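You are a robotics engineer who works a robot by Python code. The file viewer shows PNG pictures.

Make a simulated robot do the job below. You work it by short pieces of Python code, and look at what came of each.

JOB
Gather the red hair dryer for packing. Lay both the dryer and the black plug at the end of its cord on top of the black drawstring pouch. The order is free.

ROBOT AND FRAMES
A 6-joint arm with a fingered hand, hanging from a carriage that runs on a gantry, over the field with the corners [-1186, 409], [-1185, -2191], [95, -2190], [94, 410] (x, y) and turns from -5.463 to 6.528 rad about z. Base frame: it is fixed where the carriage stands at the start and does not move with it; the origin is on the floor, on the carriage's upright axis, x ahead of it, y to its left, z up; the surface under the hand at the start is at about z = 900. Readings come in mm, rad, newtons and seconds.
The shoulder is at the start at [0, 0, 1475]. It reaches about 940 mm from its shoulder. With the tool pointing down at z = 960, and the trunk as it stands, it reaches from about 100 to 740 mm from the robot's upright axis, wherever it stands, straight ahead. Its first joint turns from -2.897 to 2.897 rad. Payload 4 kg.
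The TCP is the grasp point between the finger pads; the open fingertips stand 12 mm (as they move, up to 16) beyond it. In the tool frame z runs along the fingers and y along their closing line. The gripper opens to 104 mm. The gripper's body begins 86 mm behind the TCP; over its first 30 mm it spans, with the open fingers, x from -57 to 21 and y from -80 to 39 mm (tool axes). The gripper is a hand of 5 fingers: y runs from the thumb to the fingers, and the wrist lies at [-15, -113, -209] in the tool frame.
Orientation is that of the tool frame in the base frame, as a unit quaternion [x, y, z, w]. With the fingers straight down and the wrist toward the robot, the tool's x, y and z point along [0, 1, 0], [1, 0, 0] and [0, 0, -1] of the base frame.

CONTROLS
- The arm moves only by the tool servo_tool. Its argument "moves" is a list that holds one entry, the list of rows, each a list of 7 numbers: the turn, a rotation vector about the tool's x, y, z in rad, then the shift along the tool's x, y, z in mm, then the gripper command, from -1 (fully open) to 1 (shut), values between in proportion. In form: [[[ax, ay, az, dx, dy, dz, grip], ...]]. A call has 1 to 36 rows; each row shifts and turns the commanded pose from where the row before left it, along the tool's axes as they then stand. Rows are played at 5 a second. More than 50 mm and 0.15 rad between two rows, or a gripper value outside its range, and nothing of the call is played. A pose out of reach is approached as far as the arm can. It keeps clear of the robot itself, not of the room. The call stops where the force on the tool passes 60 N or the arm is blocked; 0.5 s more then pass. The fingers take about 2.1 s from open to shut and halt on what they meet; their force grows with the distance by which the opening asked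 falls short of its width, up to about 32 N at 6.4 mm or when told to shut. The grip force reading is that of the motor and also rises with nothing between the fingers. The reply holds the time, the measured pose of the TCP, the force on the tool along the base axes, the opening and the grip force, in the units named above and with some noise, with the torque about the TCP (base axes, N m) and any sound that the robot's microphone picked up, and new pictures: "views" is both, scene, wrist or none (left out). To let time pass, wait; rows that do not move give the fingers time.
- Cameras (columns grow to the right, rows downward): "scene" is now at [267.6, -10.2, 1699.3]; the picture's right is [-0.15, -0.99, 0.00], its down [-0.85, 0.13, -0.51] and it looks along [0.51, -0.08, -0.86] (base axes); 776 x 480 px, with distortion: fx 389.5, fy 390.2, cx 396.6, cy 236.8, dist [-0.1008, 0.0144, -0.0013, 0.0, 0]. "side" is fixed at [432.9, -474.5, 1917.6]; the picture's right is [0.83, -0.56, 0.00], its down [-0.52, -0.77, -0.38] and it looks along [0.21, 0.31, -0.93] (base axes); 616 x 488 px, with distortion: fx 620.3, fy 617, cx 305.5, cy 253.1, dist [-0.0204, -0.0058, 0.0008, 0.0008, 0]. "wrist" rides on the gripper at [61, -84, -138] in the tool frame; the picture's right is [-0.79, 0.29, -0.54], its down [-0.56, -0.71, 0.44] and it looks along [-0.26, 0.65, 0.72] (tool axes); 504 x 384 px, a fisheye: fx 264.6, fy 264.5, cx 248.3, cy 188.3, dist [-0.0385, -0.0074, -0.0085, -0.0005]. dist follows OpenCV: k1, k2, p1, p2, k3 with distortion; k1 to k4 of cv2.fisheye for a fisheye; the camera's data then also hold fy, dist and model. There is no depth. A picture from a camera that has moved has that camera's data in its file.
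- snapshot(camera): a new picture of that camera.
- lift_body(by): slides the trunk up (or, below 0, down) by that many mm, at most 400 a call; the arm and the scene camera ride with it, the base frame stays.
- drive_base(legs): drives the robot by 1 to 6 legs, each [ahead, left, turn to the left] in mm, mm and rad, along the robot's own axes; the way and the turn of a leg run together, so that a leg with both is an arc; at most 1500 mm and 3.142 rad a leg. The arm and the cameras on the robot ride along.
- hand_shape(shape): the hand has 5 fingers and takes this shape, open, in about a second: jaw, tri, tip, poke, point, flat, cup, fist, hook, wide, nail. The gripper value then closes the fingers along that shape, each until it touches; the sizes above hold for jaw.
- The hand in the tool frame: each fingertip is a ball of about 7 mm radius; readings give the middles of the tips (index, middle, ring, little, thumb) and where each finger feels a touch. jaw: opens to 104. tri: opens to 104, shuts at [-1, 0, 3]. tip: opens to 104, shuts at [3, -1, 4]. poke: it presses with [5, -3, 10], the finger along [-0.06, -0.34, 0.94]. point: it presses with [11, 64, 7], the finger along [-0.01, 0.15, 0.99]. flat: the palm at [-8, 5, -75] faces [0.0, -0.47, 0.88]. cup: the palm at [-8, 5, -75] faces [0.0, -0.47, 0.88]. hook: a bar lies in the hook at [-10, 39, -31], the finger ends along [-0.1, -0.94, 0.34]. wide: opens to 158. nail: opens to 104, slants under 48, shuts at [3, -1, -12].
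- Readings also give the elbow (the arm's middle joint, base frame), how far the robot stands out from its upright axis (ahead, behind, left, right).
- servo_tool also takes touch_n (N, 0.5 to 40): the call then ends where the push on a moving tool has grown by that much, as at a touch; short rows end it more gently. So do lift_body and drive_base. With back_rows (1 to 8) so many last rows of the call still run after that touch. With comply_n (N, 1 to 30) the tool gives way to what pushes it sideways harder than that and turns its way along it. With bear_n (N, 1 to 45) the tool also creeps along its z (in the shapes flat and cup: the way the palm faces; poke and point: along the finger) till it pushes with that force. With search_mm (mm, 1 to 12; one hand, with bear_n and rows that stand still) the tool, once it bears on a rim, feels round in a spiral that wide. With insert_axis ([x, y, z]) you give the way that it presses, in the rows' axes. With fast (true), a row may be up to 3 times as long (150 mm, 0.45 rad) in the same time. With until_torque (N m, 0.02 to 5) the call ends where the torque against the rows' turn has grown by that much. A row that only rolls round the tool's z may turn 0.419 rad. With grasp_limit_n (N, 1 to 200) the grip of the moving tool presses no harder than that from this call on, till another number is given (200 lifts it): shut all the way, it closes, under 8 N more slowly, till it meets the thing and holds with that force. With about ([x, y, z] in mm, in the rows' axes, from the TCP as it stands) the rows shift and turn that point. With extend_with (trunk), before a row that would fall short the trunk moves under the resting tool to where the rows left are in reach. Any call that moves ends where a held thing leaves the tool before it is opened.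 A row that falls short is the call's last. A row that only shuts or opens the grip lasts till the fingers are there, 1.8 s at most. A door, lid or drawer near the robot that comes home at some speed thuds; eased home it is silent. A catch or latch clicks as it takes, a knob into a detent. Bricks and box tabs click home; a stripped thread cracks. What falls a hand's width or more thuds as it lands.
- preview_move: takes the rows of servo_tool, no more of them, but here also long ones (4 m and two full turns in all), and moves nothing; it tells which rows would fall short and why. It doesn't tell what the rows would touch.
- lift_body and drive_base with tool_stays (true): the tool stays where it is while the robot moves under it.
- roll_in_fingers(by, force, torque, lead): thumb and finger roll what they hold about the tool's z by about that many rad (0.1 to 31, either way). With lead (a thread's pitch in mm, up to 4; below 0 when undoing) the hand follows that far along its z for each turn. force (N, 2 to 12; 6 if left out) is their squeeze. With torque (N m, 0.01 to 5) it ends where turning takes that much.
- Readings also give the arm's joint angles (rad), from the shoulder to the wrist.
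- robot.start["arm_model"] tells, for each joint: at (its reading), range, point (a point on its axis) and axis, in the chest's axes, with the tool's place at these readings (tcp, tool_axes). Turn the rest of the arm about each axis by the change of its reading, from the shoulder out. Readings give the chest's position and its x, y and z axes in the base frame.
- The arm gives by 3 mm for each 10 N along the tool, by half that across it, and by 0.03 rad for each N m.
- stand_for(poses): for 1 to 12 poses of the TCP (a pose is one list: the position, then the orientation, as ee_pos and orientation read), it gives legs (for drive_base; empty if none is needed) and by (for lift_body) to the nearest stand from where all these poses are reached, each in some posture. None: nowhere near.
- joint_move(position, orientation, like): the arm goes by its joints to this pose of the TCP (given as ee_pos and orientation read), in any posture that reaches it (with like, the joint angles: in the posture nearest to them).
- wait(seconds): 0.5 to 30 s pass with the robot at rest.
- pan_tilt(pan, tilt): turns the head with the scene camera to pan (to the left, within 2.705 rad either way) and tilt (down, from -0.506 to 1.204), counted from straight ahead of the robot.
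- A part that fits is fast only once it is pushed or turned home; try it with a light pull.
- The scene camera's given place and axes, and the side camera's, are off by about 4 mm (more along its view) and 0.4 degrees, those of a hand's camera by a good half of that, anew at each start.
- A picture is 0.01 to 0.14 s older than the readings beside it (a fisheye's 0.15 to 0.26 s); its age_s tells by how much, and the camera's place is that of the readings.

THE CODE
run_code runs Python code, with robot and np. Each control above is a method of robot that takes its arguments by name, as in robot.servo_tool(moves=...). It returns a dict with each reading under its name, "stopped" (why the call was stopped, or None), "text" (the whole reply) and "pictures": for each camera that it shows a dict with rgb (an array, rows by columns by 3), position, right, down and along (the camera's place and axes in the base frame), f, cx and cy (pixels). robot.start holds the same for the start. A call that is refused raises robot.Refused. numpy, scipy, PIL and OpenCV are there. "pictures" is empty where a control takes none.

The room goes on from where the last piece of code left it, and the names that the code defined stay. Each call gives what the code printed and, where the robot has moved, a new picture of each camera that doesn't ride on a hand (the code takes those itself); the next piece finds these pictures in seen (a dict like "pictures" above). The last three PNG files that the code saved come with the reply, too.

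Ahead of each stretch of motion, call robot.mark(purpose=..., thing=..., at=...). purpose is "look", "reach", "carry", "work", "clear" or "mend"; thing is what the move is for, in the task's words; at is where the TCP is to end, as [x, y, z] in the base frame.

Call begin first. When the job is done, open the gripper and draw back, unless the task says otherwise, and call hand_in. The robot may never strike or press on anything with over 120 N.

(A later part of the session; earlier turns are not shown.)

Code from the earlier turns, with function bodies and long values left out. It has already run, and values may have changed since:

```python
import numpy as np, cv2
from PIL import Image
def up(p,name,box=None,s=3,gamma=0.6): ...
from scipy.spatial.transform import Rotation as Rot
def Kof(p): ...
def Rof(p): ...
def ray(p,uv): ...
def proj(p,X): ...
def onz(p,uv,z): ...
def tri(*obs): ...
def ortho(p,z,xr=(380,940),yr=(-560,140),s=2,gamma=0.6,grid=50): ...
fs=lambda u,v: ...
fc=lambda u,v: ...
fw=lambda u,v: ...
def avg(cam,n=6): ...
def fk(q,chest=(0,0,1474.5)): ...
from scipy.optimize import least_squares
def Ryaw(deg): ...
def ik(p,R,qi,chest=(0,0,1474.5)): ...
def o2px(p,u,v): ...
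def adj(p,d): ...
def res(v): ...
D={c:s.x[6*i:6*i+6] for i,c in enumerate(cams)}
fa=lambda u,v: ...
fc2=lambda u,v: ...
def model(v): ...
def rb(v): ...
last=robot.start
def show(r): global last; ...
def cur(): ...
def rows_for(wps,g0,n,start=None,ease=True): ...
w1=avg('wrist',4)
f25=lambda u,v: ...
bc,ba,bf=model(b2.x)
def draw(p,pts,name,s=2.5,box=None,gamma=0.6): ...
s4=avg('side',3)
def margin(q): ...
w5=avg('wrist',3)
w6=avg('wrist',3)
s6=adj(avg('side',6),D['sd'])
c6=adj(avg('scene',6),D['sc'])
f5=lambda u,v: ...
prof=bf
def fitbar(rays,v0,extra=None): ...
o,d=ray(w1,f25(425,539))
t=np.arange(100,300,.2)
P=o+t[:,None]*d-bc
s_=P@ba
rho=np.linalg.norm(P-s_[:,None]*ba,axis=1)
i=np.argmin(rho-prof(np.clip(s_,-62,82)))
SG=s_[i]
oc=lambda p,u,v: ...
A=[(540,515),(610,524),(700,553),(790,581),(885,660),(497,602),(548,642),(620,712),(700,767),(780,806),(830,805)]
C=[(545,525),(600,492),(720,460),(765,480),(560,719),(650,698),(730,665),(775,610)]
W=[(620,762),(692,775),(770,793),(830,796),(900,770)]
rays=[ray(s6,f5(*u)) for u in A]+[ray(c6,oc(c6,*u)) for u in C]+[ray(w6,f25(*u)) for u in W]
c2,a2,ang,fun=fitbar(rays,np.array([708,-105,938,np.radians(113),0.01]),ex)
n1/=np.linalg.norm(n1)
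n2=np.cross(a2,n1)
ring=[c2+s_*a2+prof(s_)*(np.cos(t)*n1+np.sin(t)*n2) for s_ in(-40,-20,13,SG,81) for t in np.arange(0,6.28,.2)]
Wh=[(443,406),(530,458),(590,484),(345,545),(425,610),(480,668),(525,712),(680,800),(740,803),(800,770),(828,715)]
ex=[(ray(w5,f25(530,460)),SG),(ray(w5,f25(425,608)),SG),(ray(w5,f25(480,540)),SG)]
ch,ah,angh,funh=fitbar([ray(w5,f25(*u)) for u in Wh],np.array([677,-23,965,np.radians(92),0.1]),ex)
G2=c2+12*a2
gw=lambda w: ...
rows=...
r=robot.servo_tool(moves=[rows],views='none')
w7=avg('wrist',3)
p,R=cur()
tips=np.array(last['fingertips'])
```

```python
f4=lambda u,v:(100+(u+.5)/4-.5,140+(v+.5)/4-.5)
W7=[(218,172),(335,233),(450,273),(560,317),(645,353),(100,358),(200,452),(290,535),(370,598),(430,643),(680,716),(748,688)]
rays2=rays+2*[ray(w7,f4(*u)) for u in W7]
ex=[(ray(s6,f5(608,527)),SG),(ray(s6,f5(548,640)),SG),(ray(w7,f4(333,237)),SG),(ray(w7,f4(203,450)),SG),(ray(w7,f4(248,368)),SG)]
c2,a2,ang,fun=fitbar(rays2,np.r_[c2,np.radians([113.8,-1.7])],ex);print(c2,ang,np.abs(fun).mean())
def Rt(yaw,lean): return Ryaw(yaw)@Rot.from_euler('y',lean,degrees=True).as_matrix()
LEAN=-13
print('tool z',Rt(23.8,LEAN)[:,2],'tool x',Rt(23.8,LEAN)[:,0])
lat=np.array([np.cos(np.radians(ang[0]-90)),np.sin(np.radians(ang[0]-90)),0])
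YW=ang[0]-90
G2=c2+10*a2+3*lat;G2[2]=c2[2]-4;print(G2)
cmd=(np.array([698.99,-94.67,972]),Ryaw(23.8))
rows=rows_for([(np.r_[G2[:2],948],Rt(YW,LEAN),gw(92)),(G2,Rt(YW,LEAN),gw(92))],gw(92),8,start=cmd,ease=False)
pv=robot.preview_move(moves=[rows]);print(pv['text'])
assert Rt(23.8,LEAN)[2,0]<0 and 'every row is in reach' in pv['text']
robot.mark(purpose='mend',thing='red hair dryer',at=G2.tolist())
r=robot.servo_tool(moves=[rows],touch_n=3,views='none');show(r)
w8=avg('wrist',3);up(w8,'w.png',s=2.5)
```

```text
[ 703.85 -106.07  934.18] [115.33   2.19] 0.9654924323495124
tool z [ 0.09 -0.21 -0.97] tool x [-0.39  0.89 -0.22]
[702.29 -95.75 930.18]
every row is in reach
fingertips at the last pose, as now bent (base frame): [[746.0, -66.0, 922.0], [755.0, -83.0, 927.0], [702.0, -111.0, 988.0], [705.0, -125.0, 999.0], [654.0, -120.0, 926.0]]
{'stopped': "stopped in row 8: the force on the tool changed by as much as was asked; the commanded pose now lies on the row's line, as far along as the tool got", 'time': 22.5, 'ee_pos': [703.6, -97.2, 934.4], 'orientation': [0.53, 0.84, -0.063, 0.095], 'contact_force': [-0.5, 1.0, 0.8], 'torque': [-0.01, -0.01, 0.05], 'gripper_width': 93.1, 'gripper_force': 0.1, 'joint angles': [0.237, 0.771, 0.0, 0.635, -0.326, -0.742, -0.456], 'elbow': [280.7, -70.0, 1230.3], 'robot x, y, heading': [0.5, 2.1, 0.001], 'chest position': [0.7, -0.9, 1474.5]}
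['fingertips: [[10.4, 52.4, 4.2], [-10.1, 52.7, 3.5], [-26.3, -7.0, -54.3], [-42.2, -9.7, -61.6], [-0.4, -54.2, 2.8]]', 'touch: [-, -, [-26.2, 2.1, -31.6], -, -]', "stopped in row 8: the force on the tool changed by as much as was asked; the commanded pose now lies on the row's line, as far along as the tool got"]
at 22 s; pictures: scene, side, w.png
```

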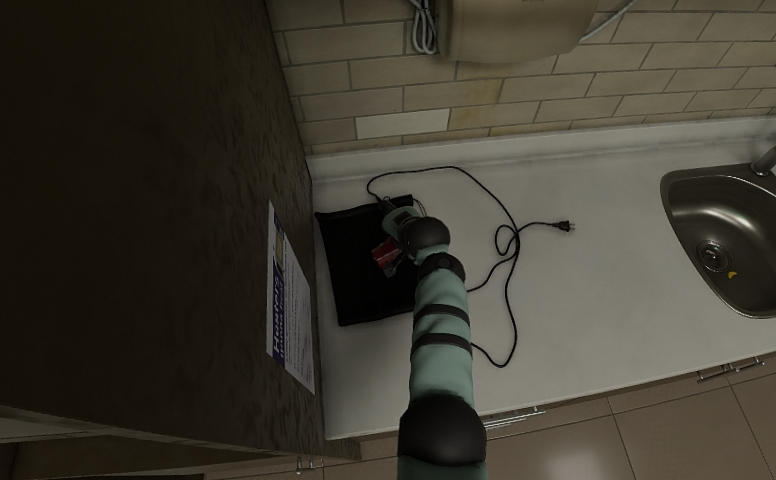

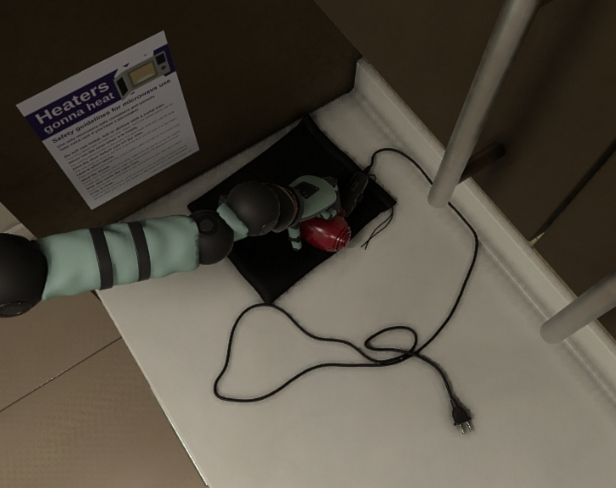

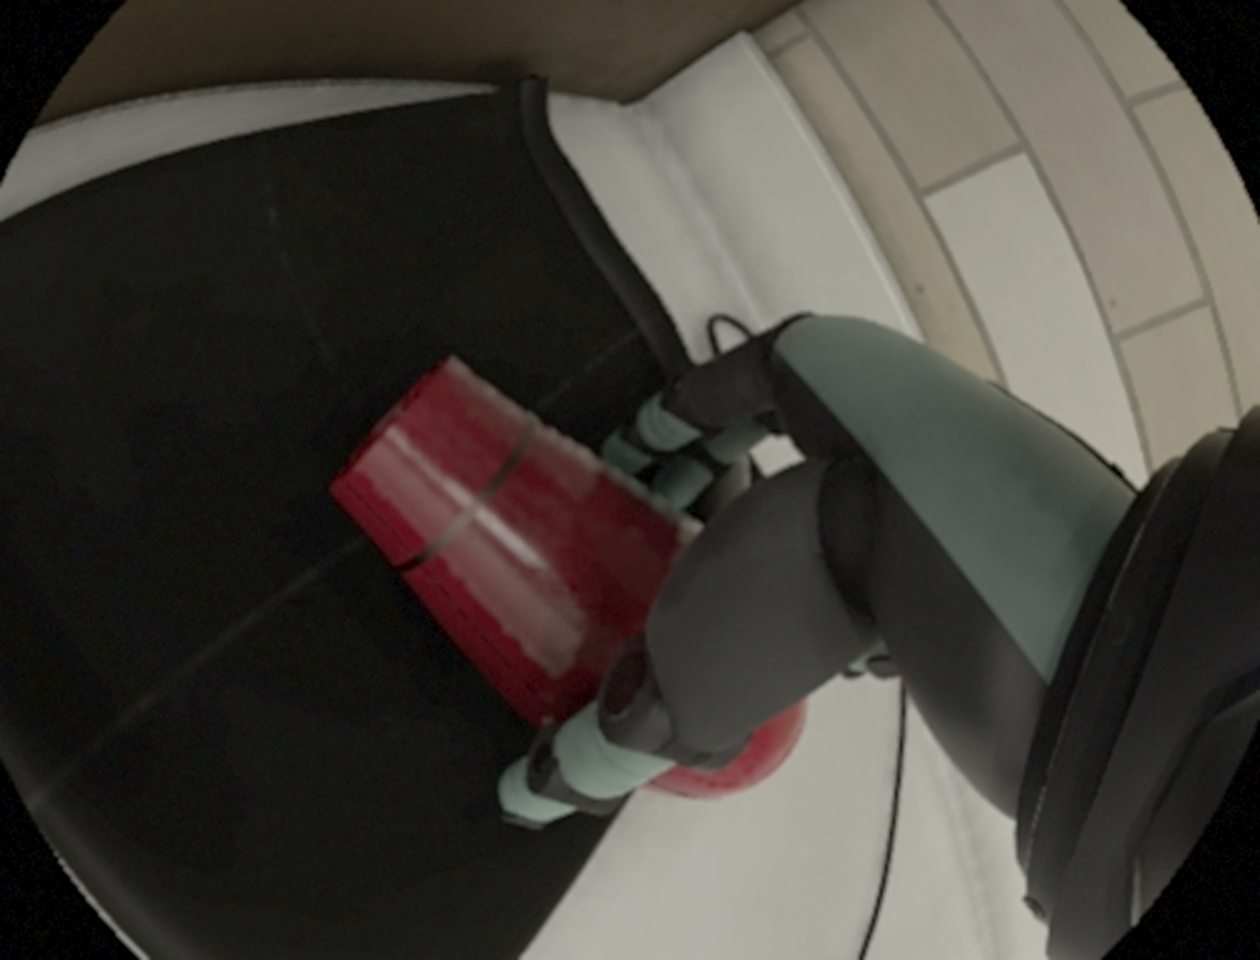

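```python
robot.mark(purpose='mend',thing='red hair dryer',at=[703.,-97.,934.])
GH=gw(50)
r=robot.servo_tool(moves=[[[0,0,0,0,0,0,GH]]*3],grasp_limit_n=20,views='none');show(r)
w9=avg('wrist',3);up(w9,'w.png',s=2.5)
```

```text
{'stopped': None, 'time': 24.4, 'ee_pos': [703.2, -96.4, 933.6], 'orientation': [0.53, 0.84, -0.063, 0.095], 'contact_force': [-1.9, -0.3, 1.0], 'torque': [-0.03, 0.05, 0.0], 'gripper_width': 63.9, 'gripper_force': 20.1, 'joint angles': [0.237, 0.771, 0.0, 0.635, -0.326, -0.744, -0.456], 'elbow': [280.7, -70.0, 1230.3], 'robot x, y, heading': [0.5, 2.1, 0.001], 'chest position': [0.5, -0.9, 1474.5]}
['fingertips: [[9.2, 36.1, 3.0], [-9.3, 37.7, 4.4], [-26.7, -6.9, -64.4], [-42.2, -9.0, -68.9], [-0.8, -38.9, 3.5]]', 'touch: [[7.6, 31.2, 4.0], [-9.4, 33.6, 4.3], -, -, [-0.9, -33.3, 3.8]]']
at 24 s; pictures: scene, side, w.png
```

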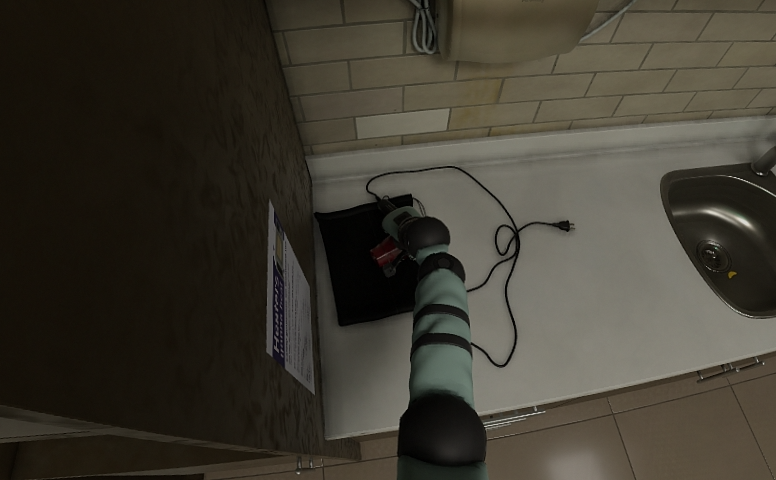

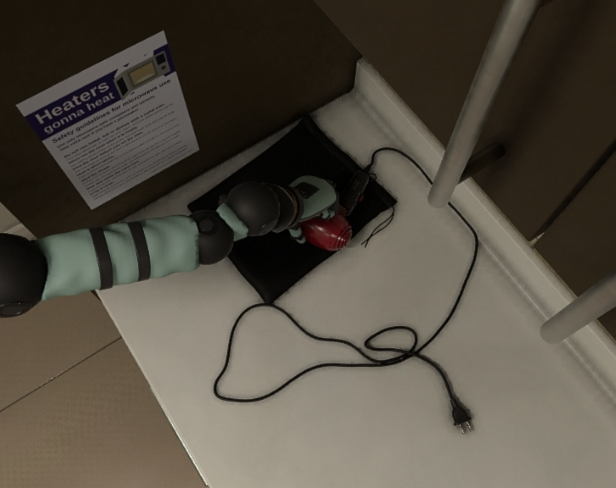

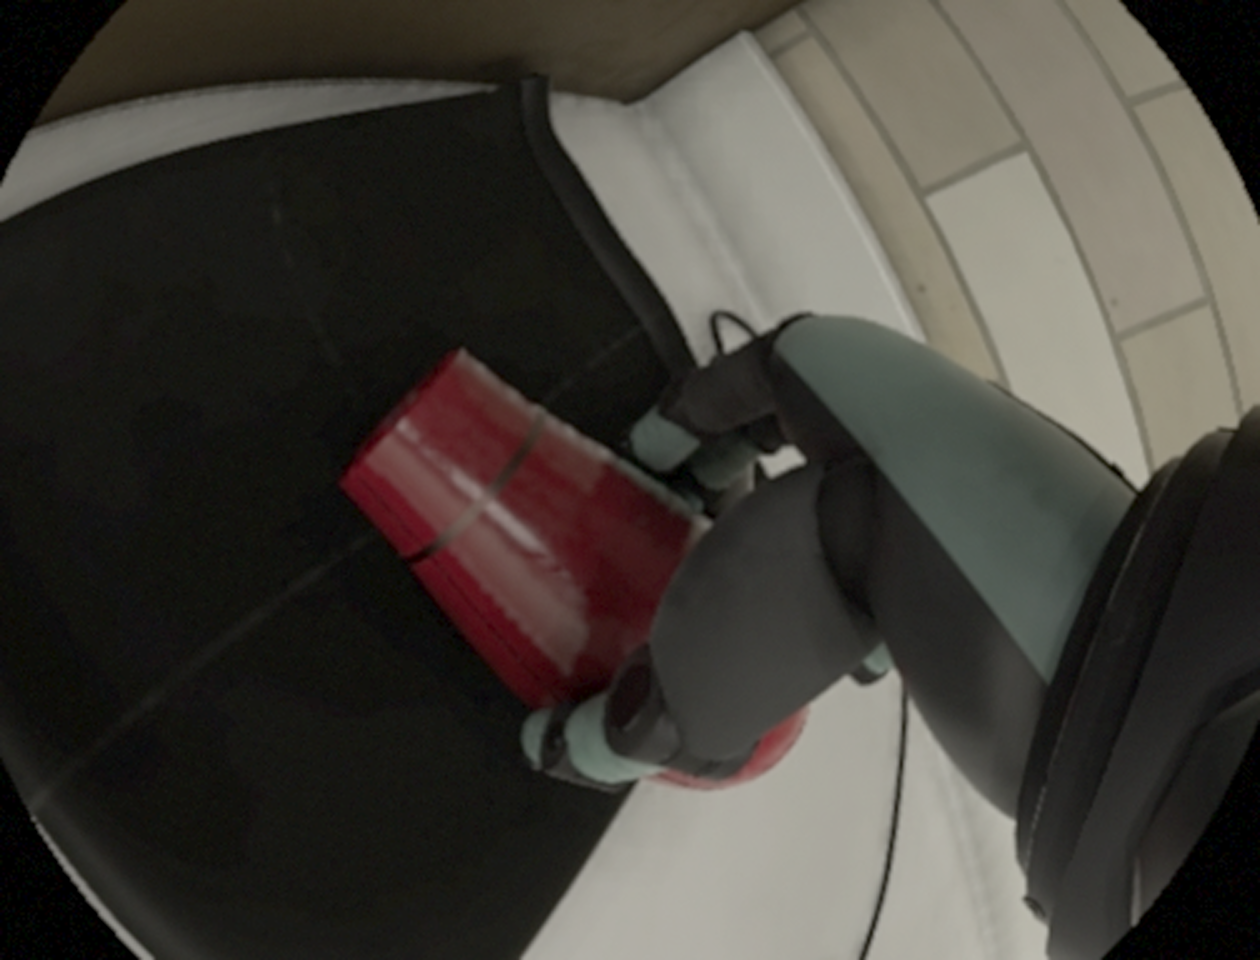

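```python
GH=gw(55)
p,R=cur()
Rz=lambda d:Rot.from_euler('z',d,degrees=True).as_matrix()
tg=p+np.array([-15,26,0]);Rg=Rz(-5)@R
rows=rows_for([(tg,Rg,GH)],GH,8)
robot.mark(purpose='mend',thing='black drawstring pouch',at=tg.tolist())
r=robot.servo_tool(moves=[rows],views='none');show(r)
w10=avg('wrist',3);up(w10,'w.png',s=2.5)
s7=adj(avg('side',4),D['sd']);c7=adj(avg('scene',4),D['sc'])
Image.fromarray(ortho(s7,904,(480,960),(-260,140),2.5)).save('o1.png')
Image.fromarray(ortho(c7,904,(480,960),(-260,140),2.5)).save('o2.png')
```

```text
{'stopped': None, 'time': 26.3, 'ee_pos': [687.2, -71.0, 933.7], 'orientation': [0.566, 0.817, -0.065, 0.091], 'contact_force': [0.0, -1.6, -0.9], 'torque': [-0.03, 0.01, -0.02], 'gripper_width': 59.3, 'gripper_force': 20.5, 'joint angles': [0.168, 0.648, 0.0, 0.862, -0.222, -0.838, -0.386], 'elbow': [254.1, -43.5, 1199.3], 'robot x, y, heading': [0.5, 2.1, 0.001], 'chest position': [0.6, -0.9, 1474.5]}
['fingertips: [[9.3, 37.7, 4.5], [-9.3, 37.7, 4.4], [-26.9, -5.4, -64.8], [-42.7, -8.3, -69.6], [-0.1, -39.0, 3.1]]', 'touch: [[8.4, 33.3, 2.7], [-10.0, 33.3, 4.1], -, -, [0.0, -33.5, 3.0]]']
at 26 s; pictures: scene, side, w.png, o1.png, o2.png
```

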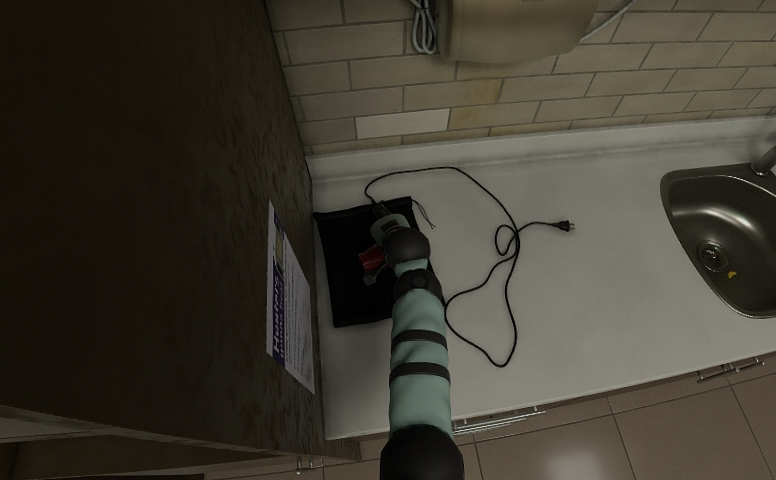

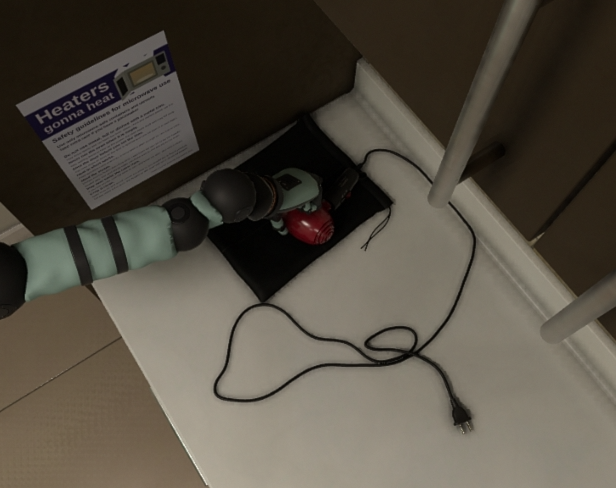

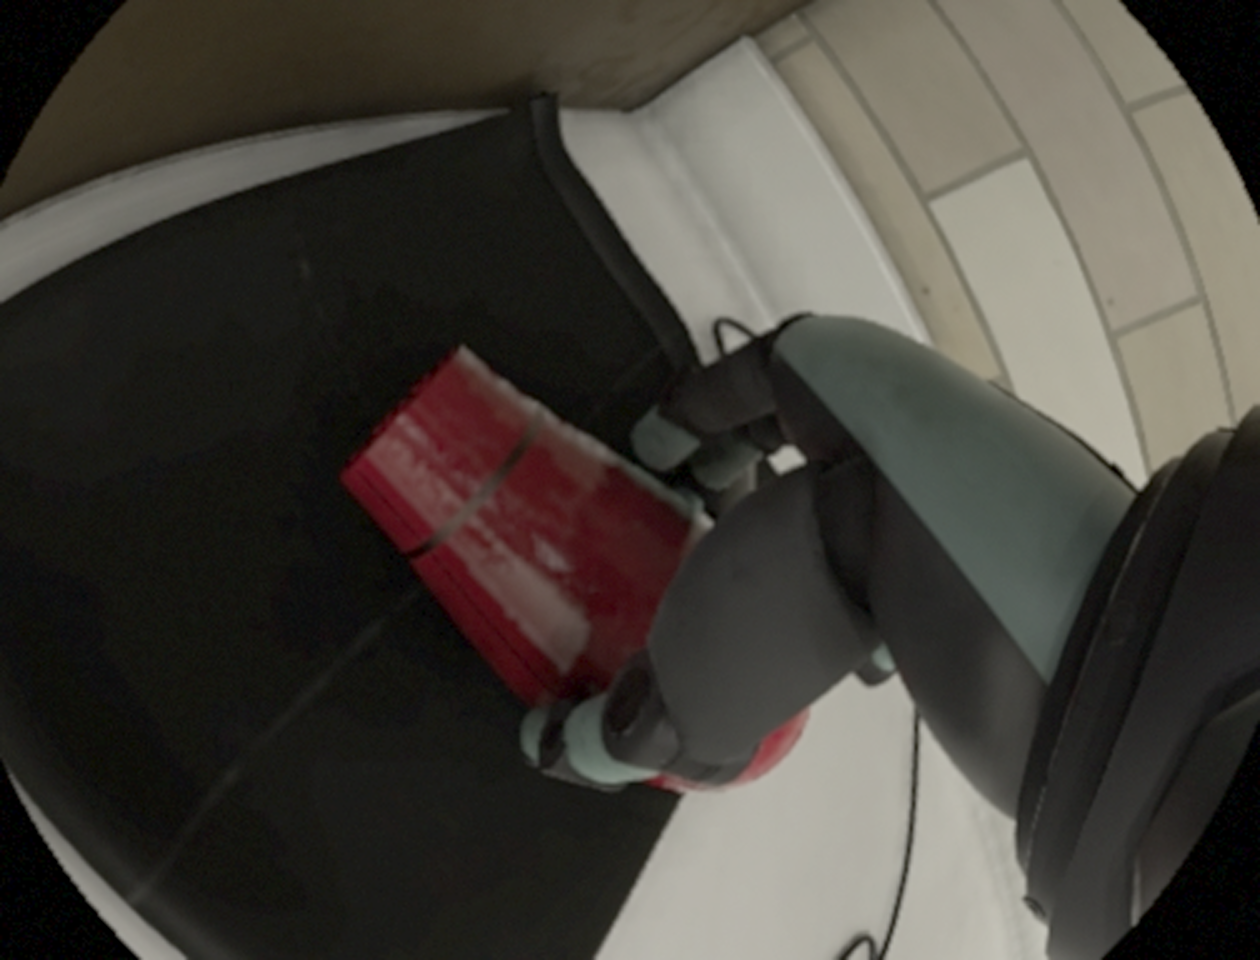

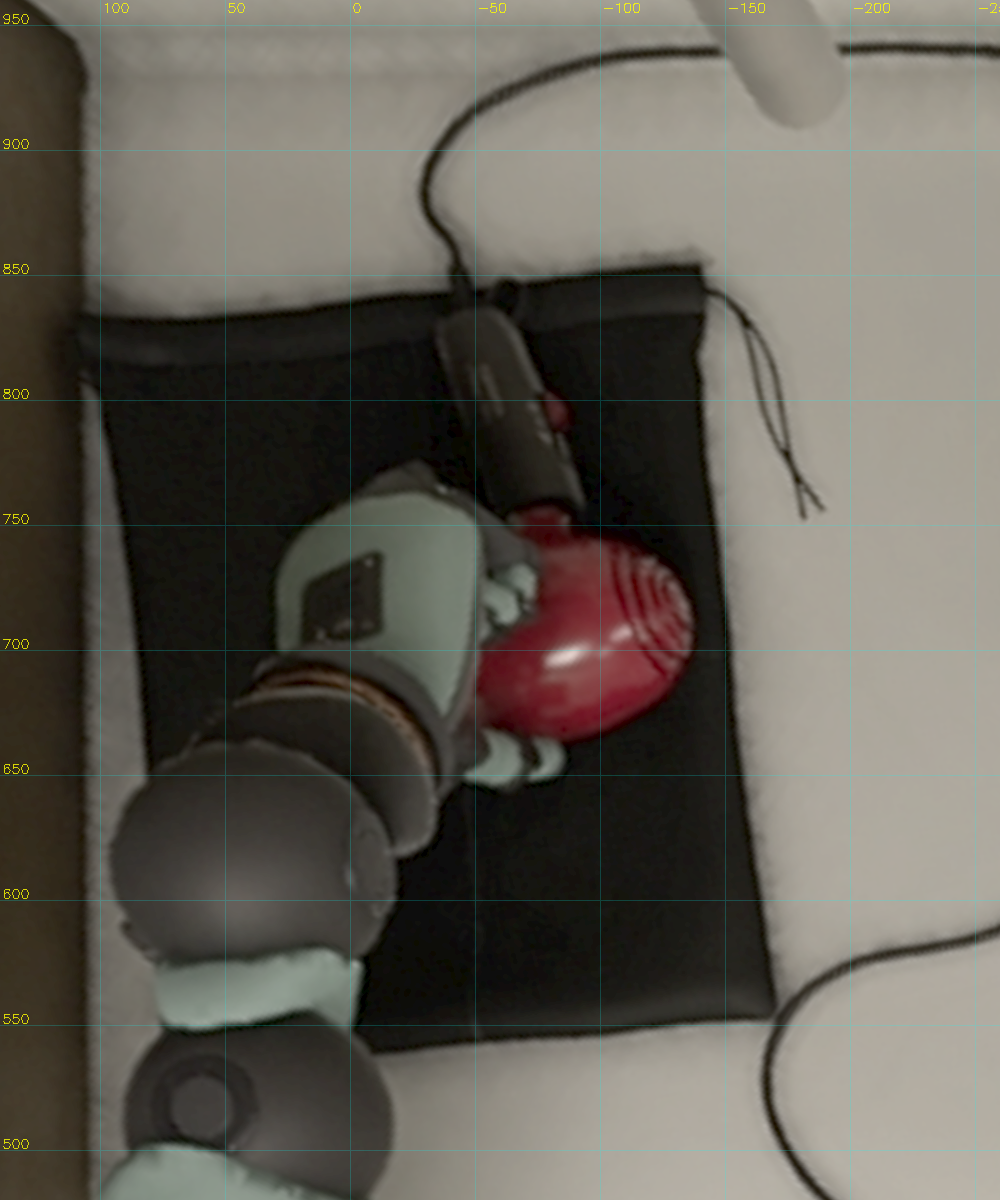

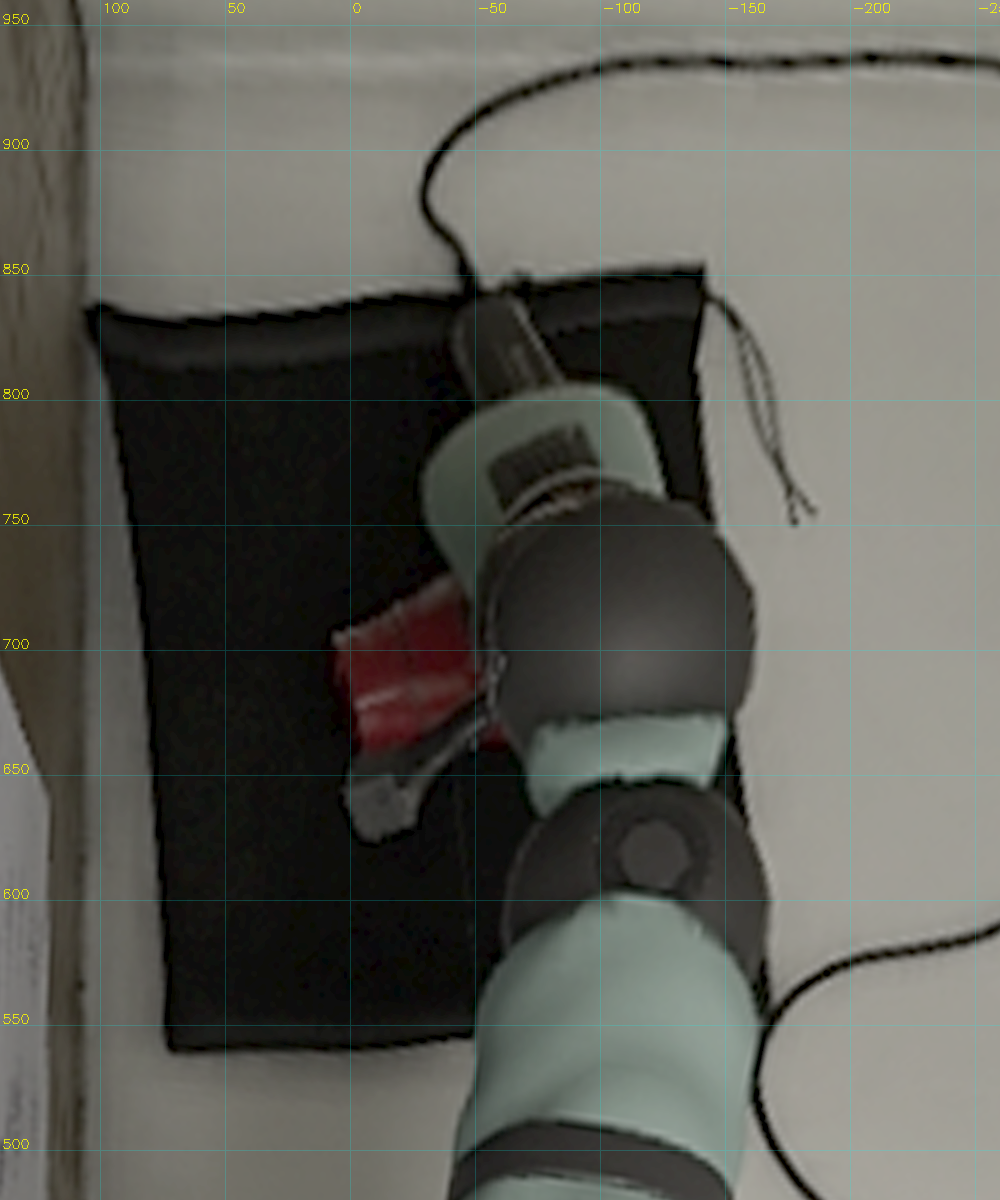

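```python
p,R=cur()
tg=np.array([677,-22,p[2]]);Rg=Rz(-8)@R
rows=rows_for([(tg,Rg,GH)],GH,12)
robot.mark(purpose='mend',thing='red hair dryer',at=tg.tolist())
r=robot.servo_tool(moves=[rows],views='none');show(r)
w11=avg('wrist',3);up(w11,'w.png',s=2.5)
s7=adj(avg('side',4),D['sd']);c7=adj(avg('scene',4),D['sc'])
Image.fromarray(ortho(s7,904,(480,960),(-260,140),2.5)).save('o1.png')
Image.fromarray(ortho(c7,904,(480,960),(-260,140),2.5)).save('o2.png')
```

```text
{'stopped': None, 'time': 29.1, 'ee_pos': [679.1, -22.6, 933.2], 'orientation': [0.623, 0.774, -0.076, 0.086], 'contact_force': [-0.1, -1.8, 0.1], 'torque': [-0.07, 0.01, -0.05], 'gripper_width': 59.2, 'gripper_force': 19.9, 'joint angles': [0.016, 0.585, 0.0, 0.977, 0.065, -0.892, -0.372], 'elbow': [240.2, -2.3, 1180.1], 'robot x, y, heading': [0.5, 2.1, 0.001], 'chest position': [0.6, -1.0, 1474.5]}
['fingertips: [[9.3, 37.7, 4.5], [-9.3, 37.7, 4.4], [-26.9, -5.4, -64.8], [-42.7, -8.3, -69.6], [-0.1, -39.0, 3.1]]', 'touch: [[8.1, 33.0, 2.9], [-10.1, 33.0, 2.7], -, -, [-0.1, -33.9, 2.4]]']
at 29 s; pictures: scene, side, w.png, o1.png, o2.png
```

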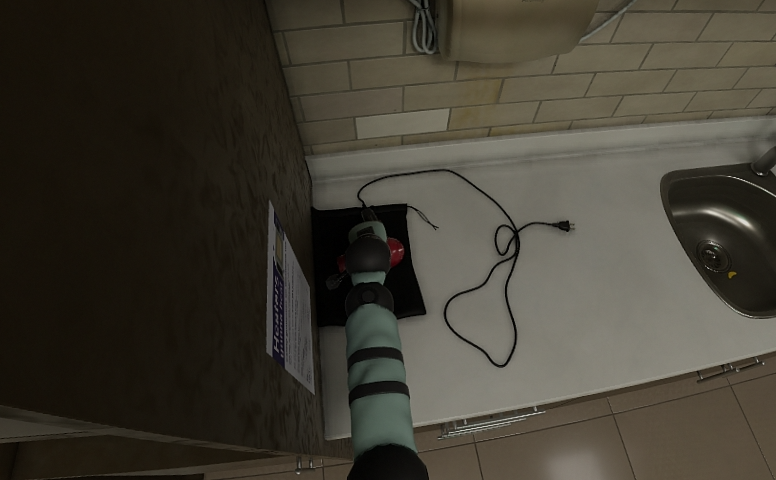

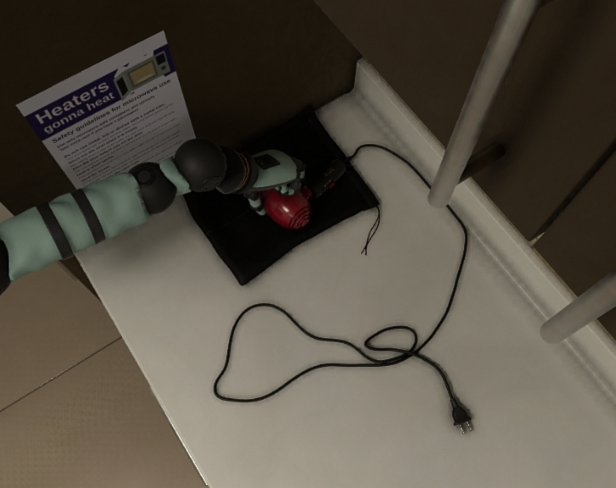

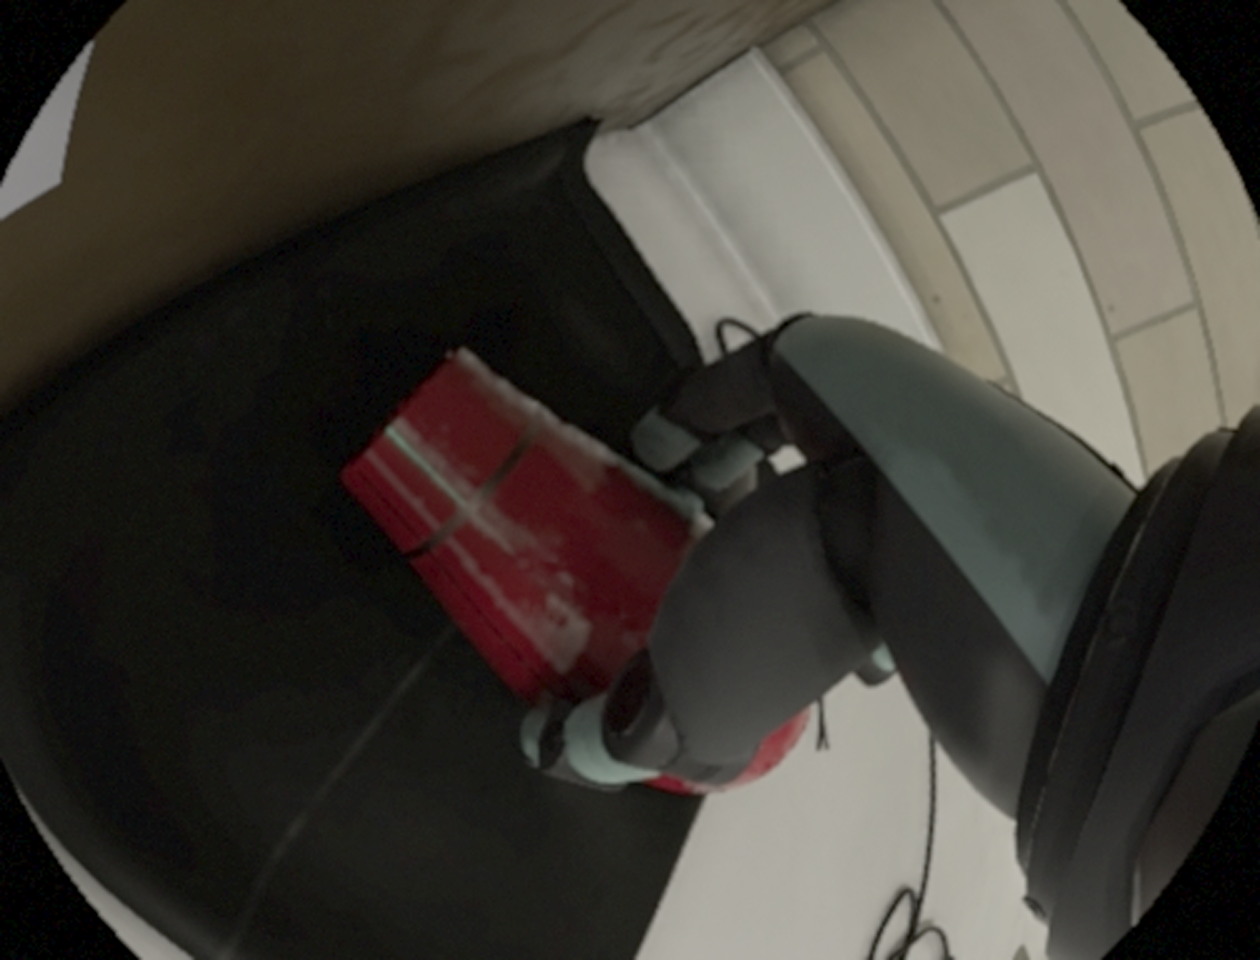

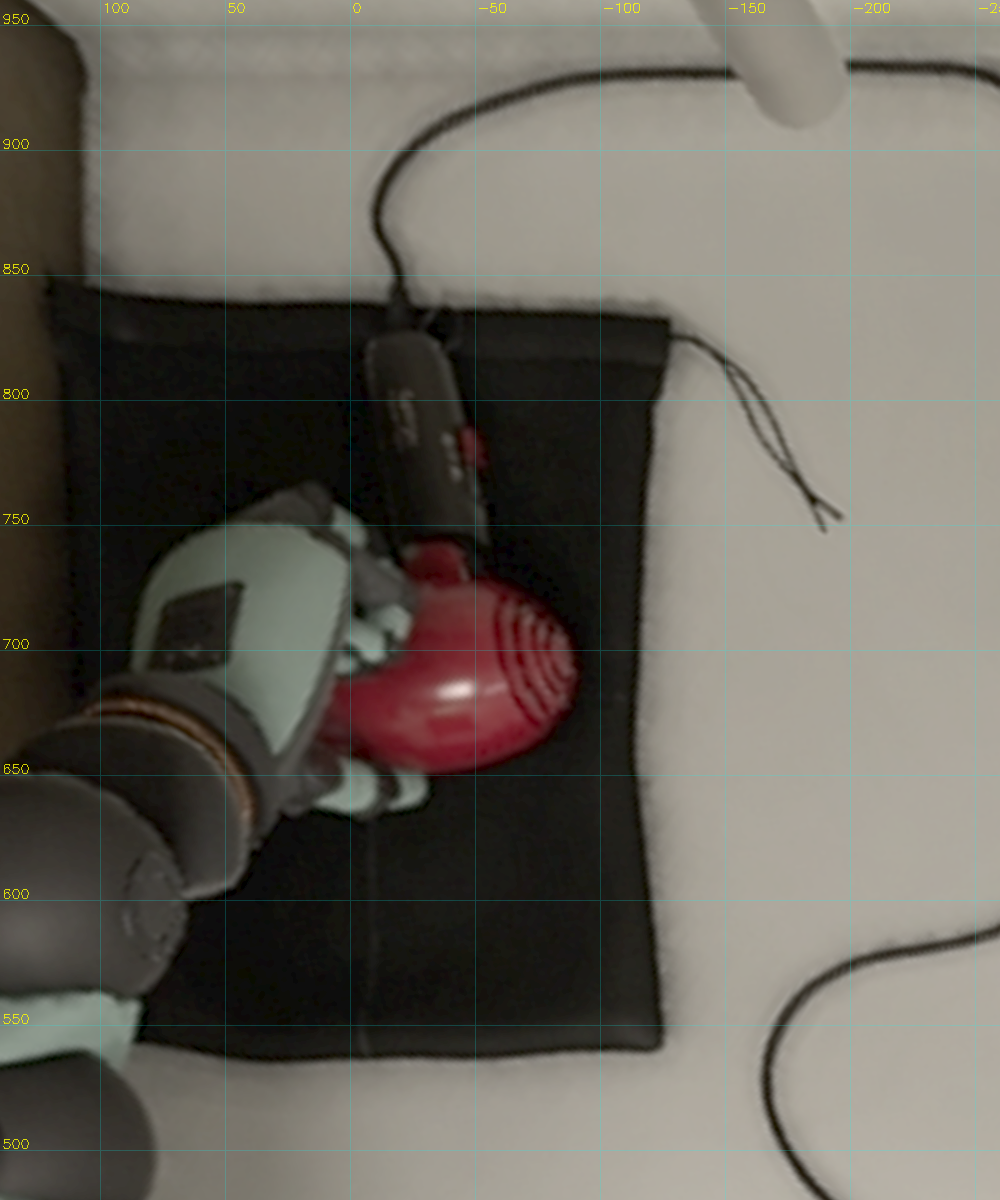

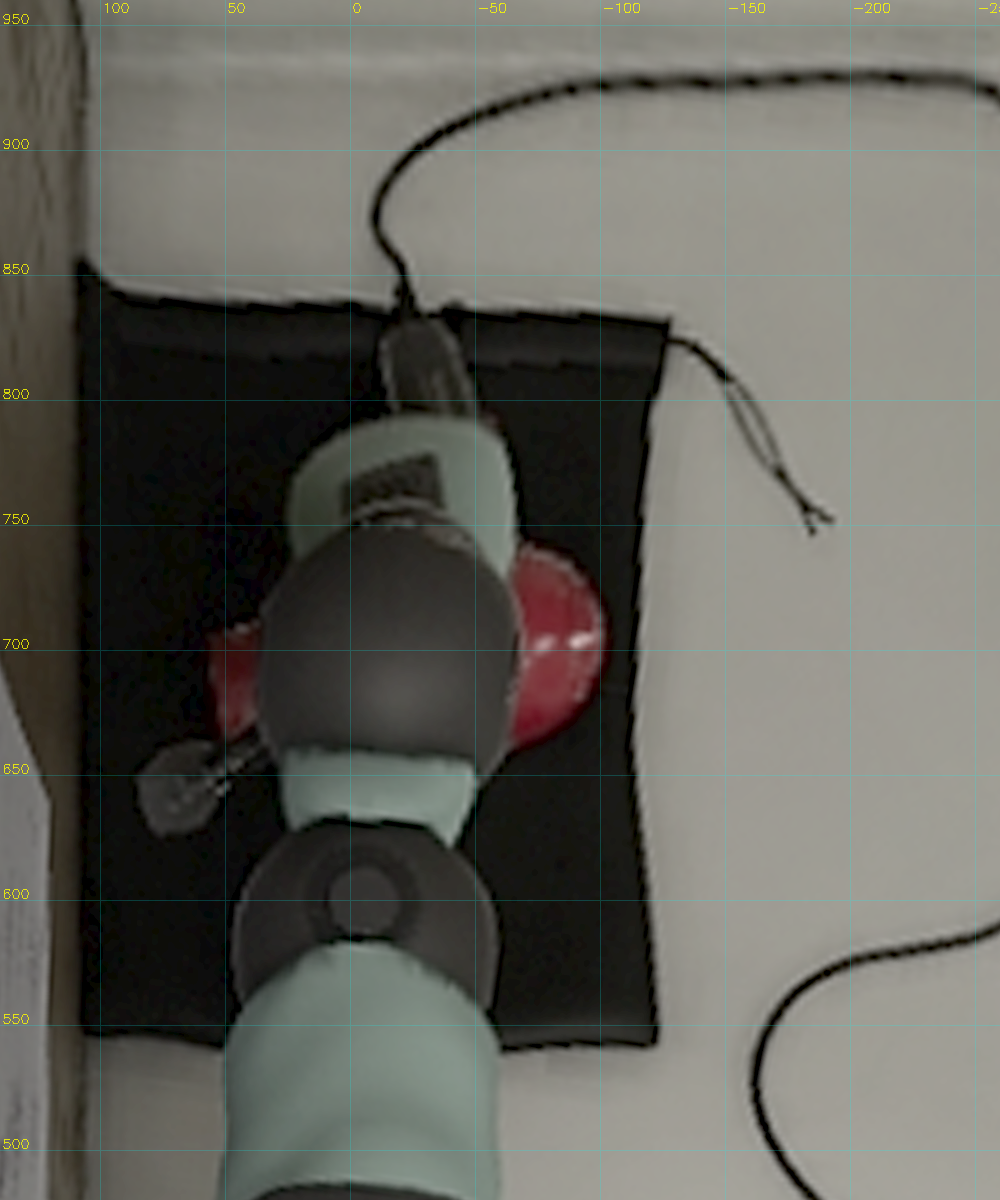

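```python
p,R=cur()
rel=[list(map(float,np.r_[0,0,0,R.T@np.array([0,0,dz]),g])) for dz,g in((0,gw(70)),(1.5,gw(82)),(2,gw(90)))]
st=(p+[0,0,3.5],R)
END=np.array([630,-155,1005.])
rows=rel+rows_for([(p+[0,0,50],R,gw(92)),(np.array([665,-65,1014]),Rt(6,-6),gw(92)),(END,Ryaw(-7),gw(92))],gw(90),13,start=st)
pv=robot.preview_move(moves=[rows]);print(pv['text'])
robot.mark(purpose='clear',thing='red hair dryer',at=END.tolist())
r=robot.servo_tool(moves=[rows],views='none');show(r)
s8=adj(avg('side',6),D['sd']);c8=adj(avg('scene',6),D['sc'])
Image.fromarray(ortho(s8,904,(380,960),(-560,140),2)).save('o1.png')
Image.fromarray(ortho(s8,905,(670,760),(-550,-440),10,grid=10)).save('o2.png')
Image.fromarray(ortho(c7,905,(670,760),(-550,-440),10,grid=10)).save('o3.png')
```

```text
every row is in reach
fingertips at the last pose, as now bent (base frame): [[667.0, -150.0, 1000.0], [665.0, -169.0, 1000.0], [620.0, -181.0, 1069.0], [615.0, -197.0, 1074.0], [590.0, -150.0, 1001.0]]
{'stopped': None, 'time': 33.4, 'ee_pos': [627.7, -154.2, 1003.8], 'orientation': [0.747, 0.665, 0.002, 0.001], 'contact_force': [0.8, -0.4, 0.5], 'torque': [-0.03, 0.03, 0.01], 'gripper_width': 91.6, 'gripper_force': 0.2, 'joint angles': [0.349, 0.515, 0.0, 1.319, -0.374, -1.173, 0.161], 'elbow': [205.0, -74.7, 1165.0], 'robot x, y, heading': [0.5, 2.1, 0.001], 'chest position': [0.6, -0.8, 1474.5]}
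['fingertips: [[10.0, 53.2, 4.1], [-9.7, 52.7, 4.0], [-26.1, -7.2, -55.6], [-41.9, -10.9, -62.4], [-0.2, -53.7, 3.1]]']
at 33 s; pictures: scene, side, o1.png, o2.png, o3.png
```

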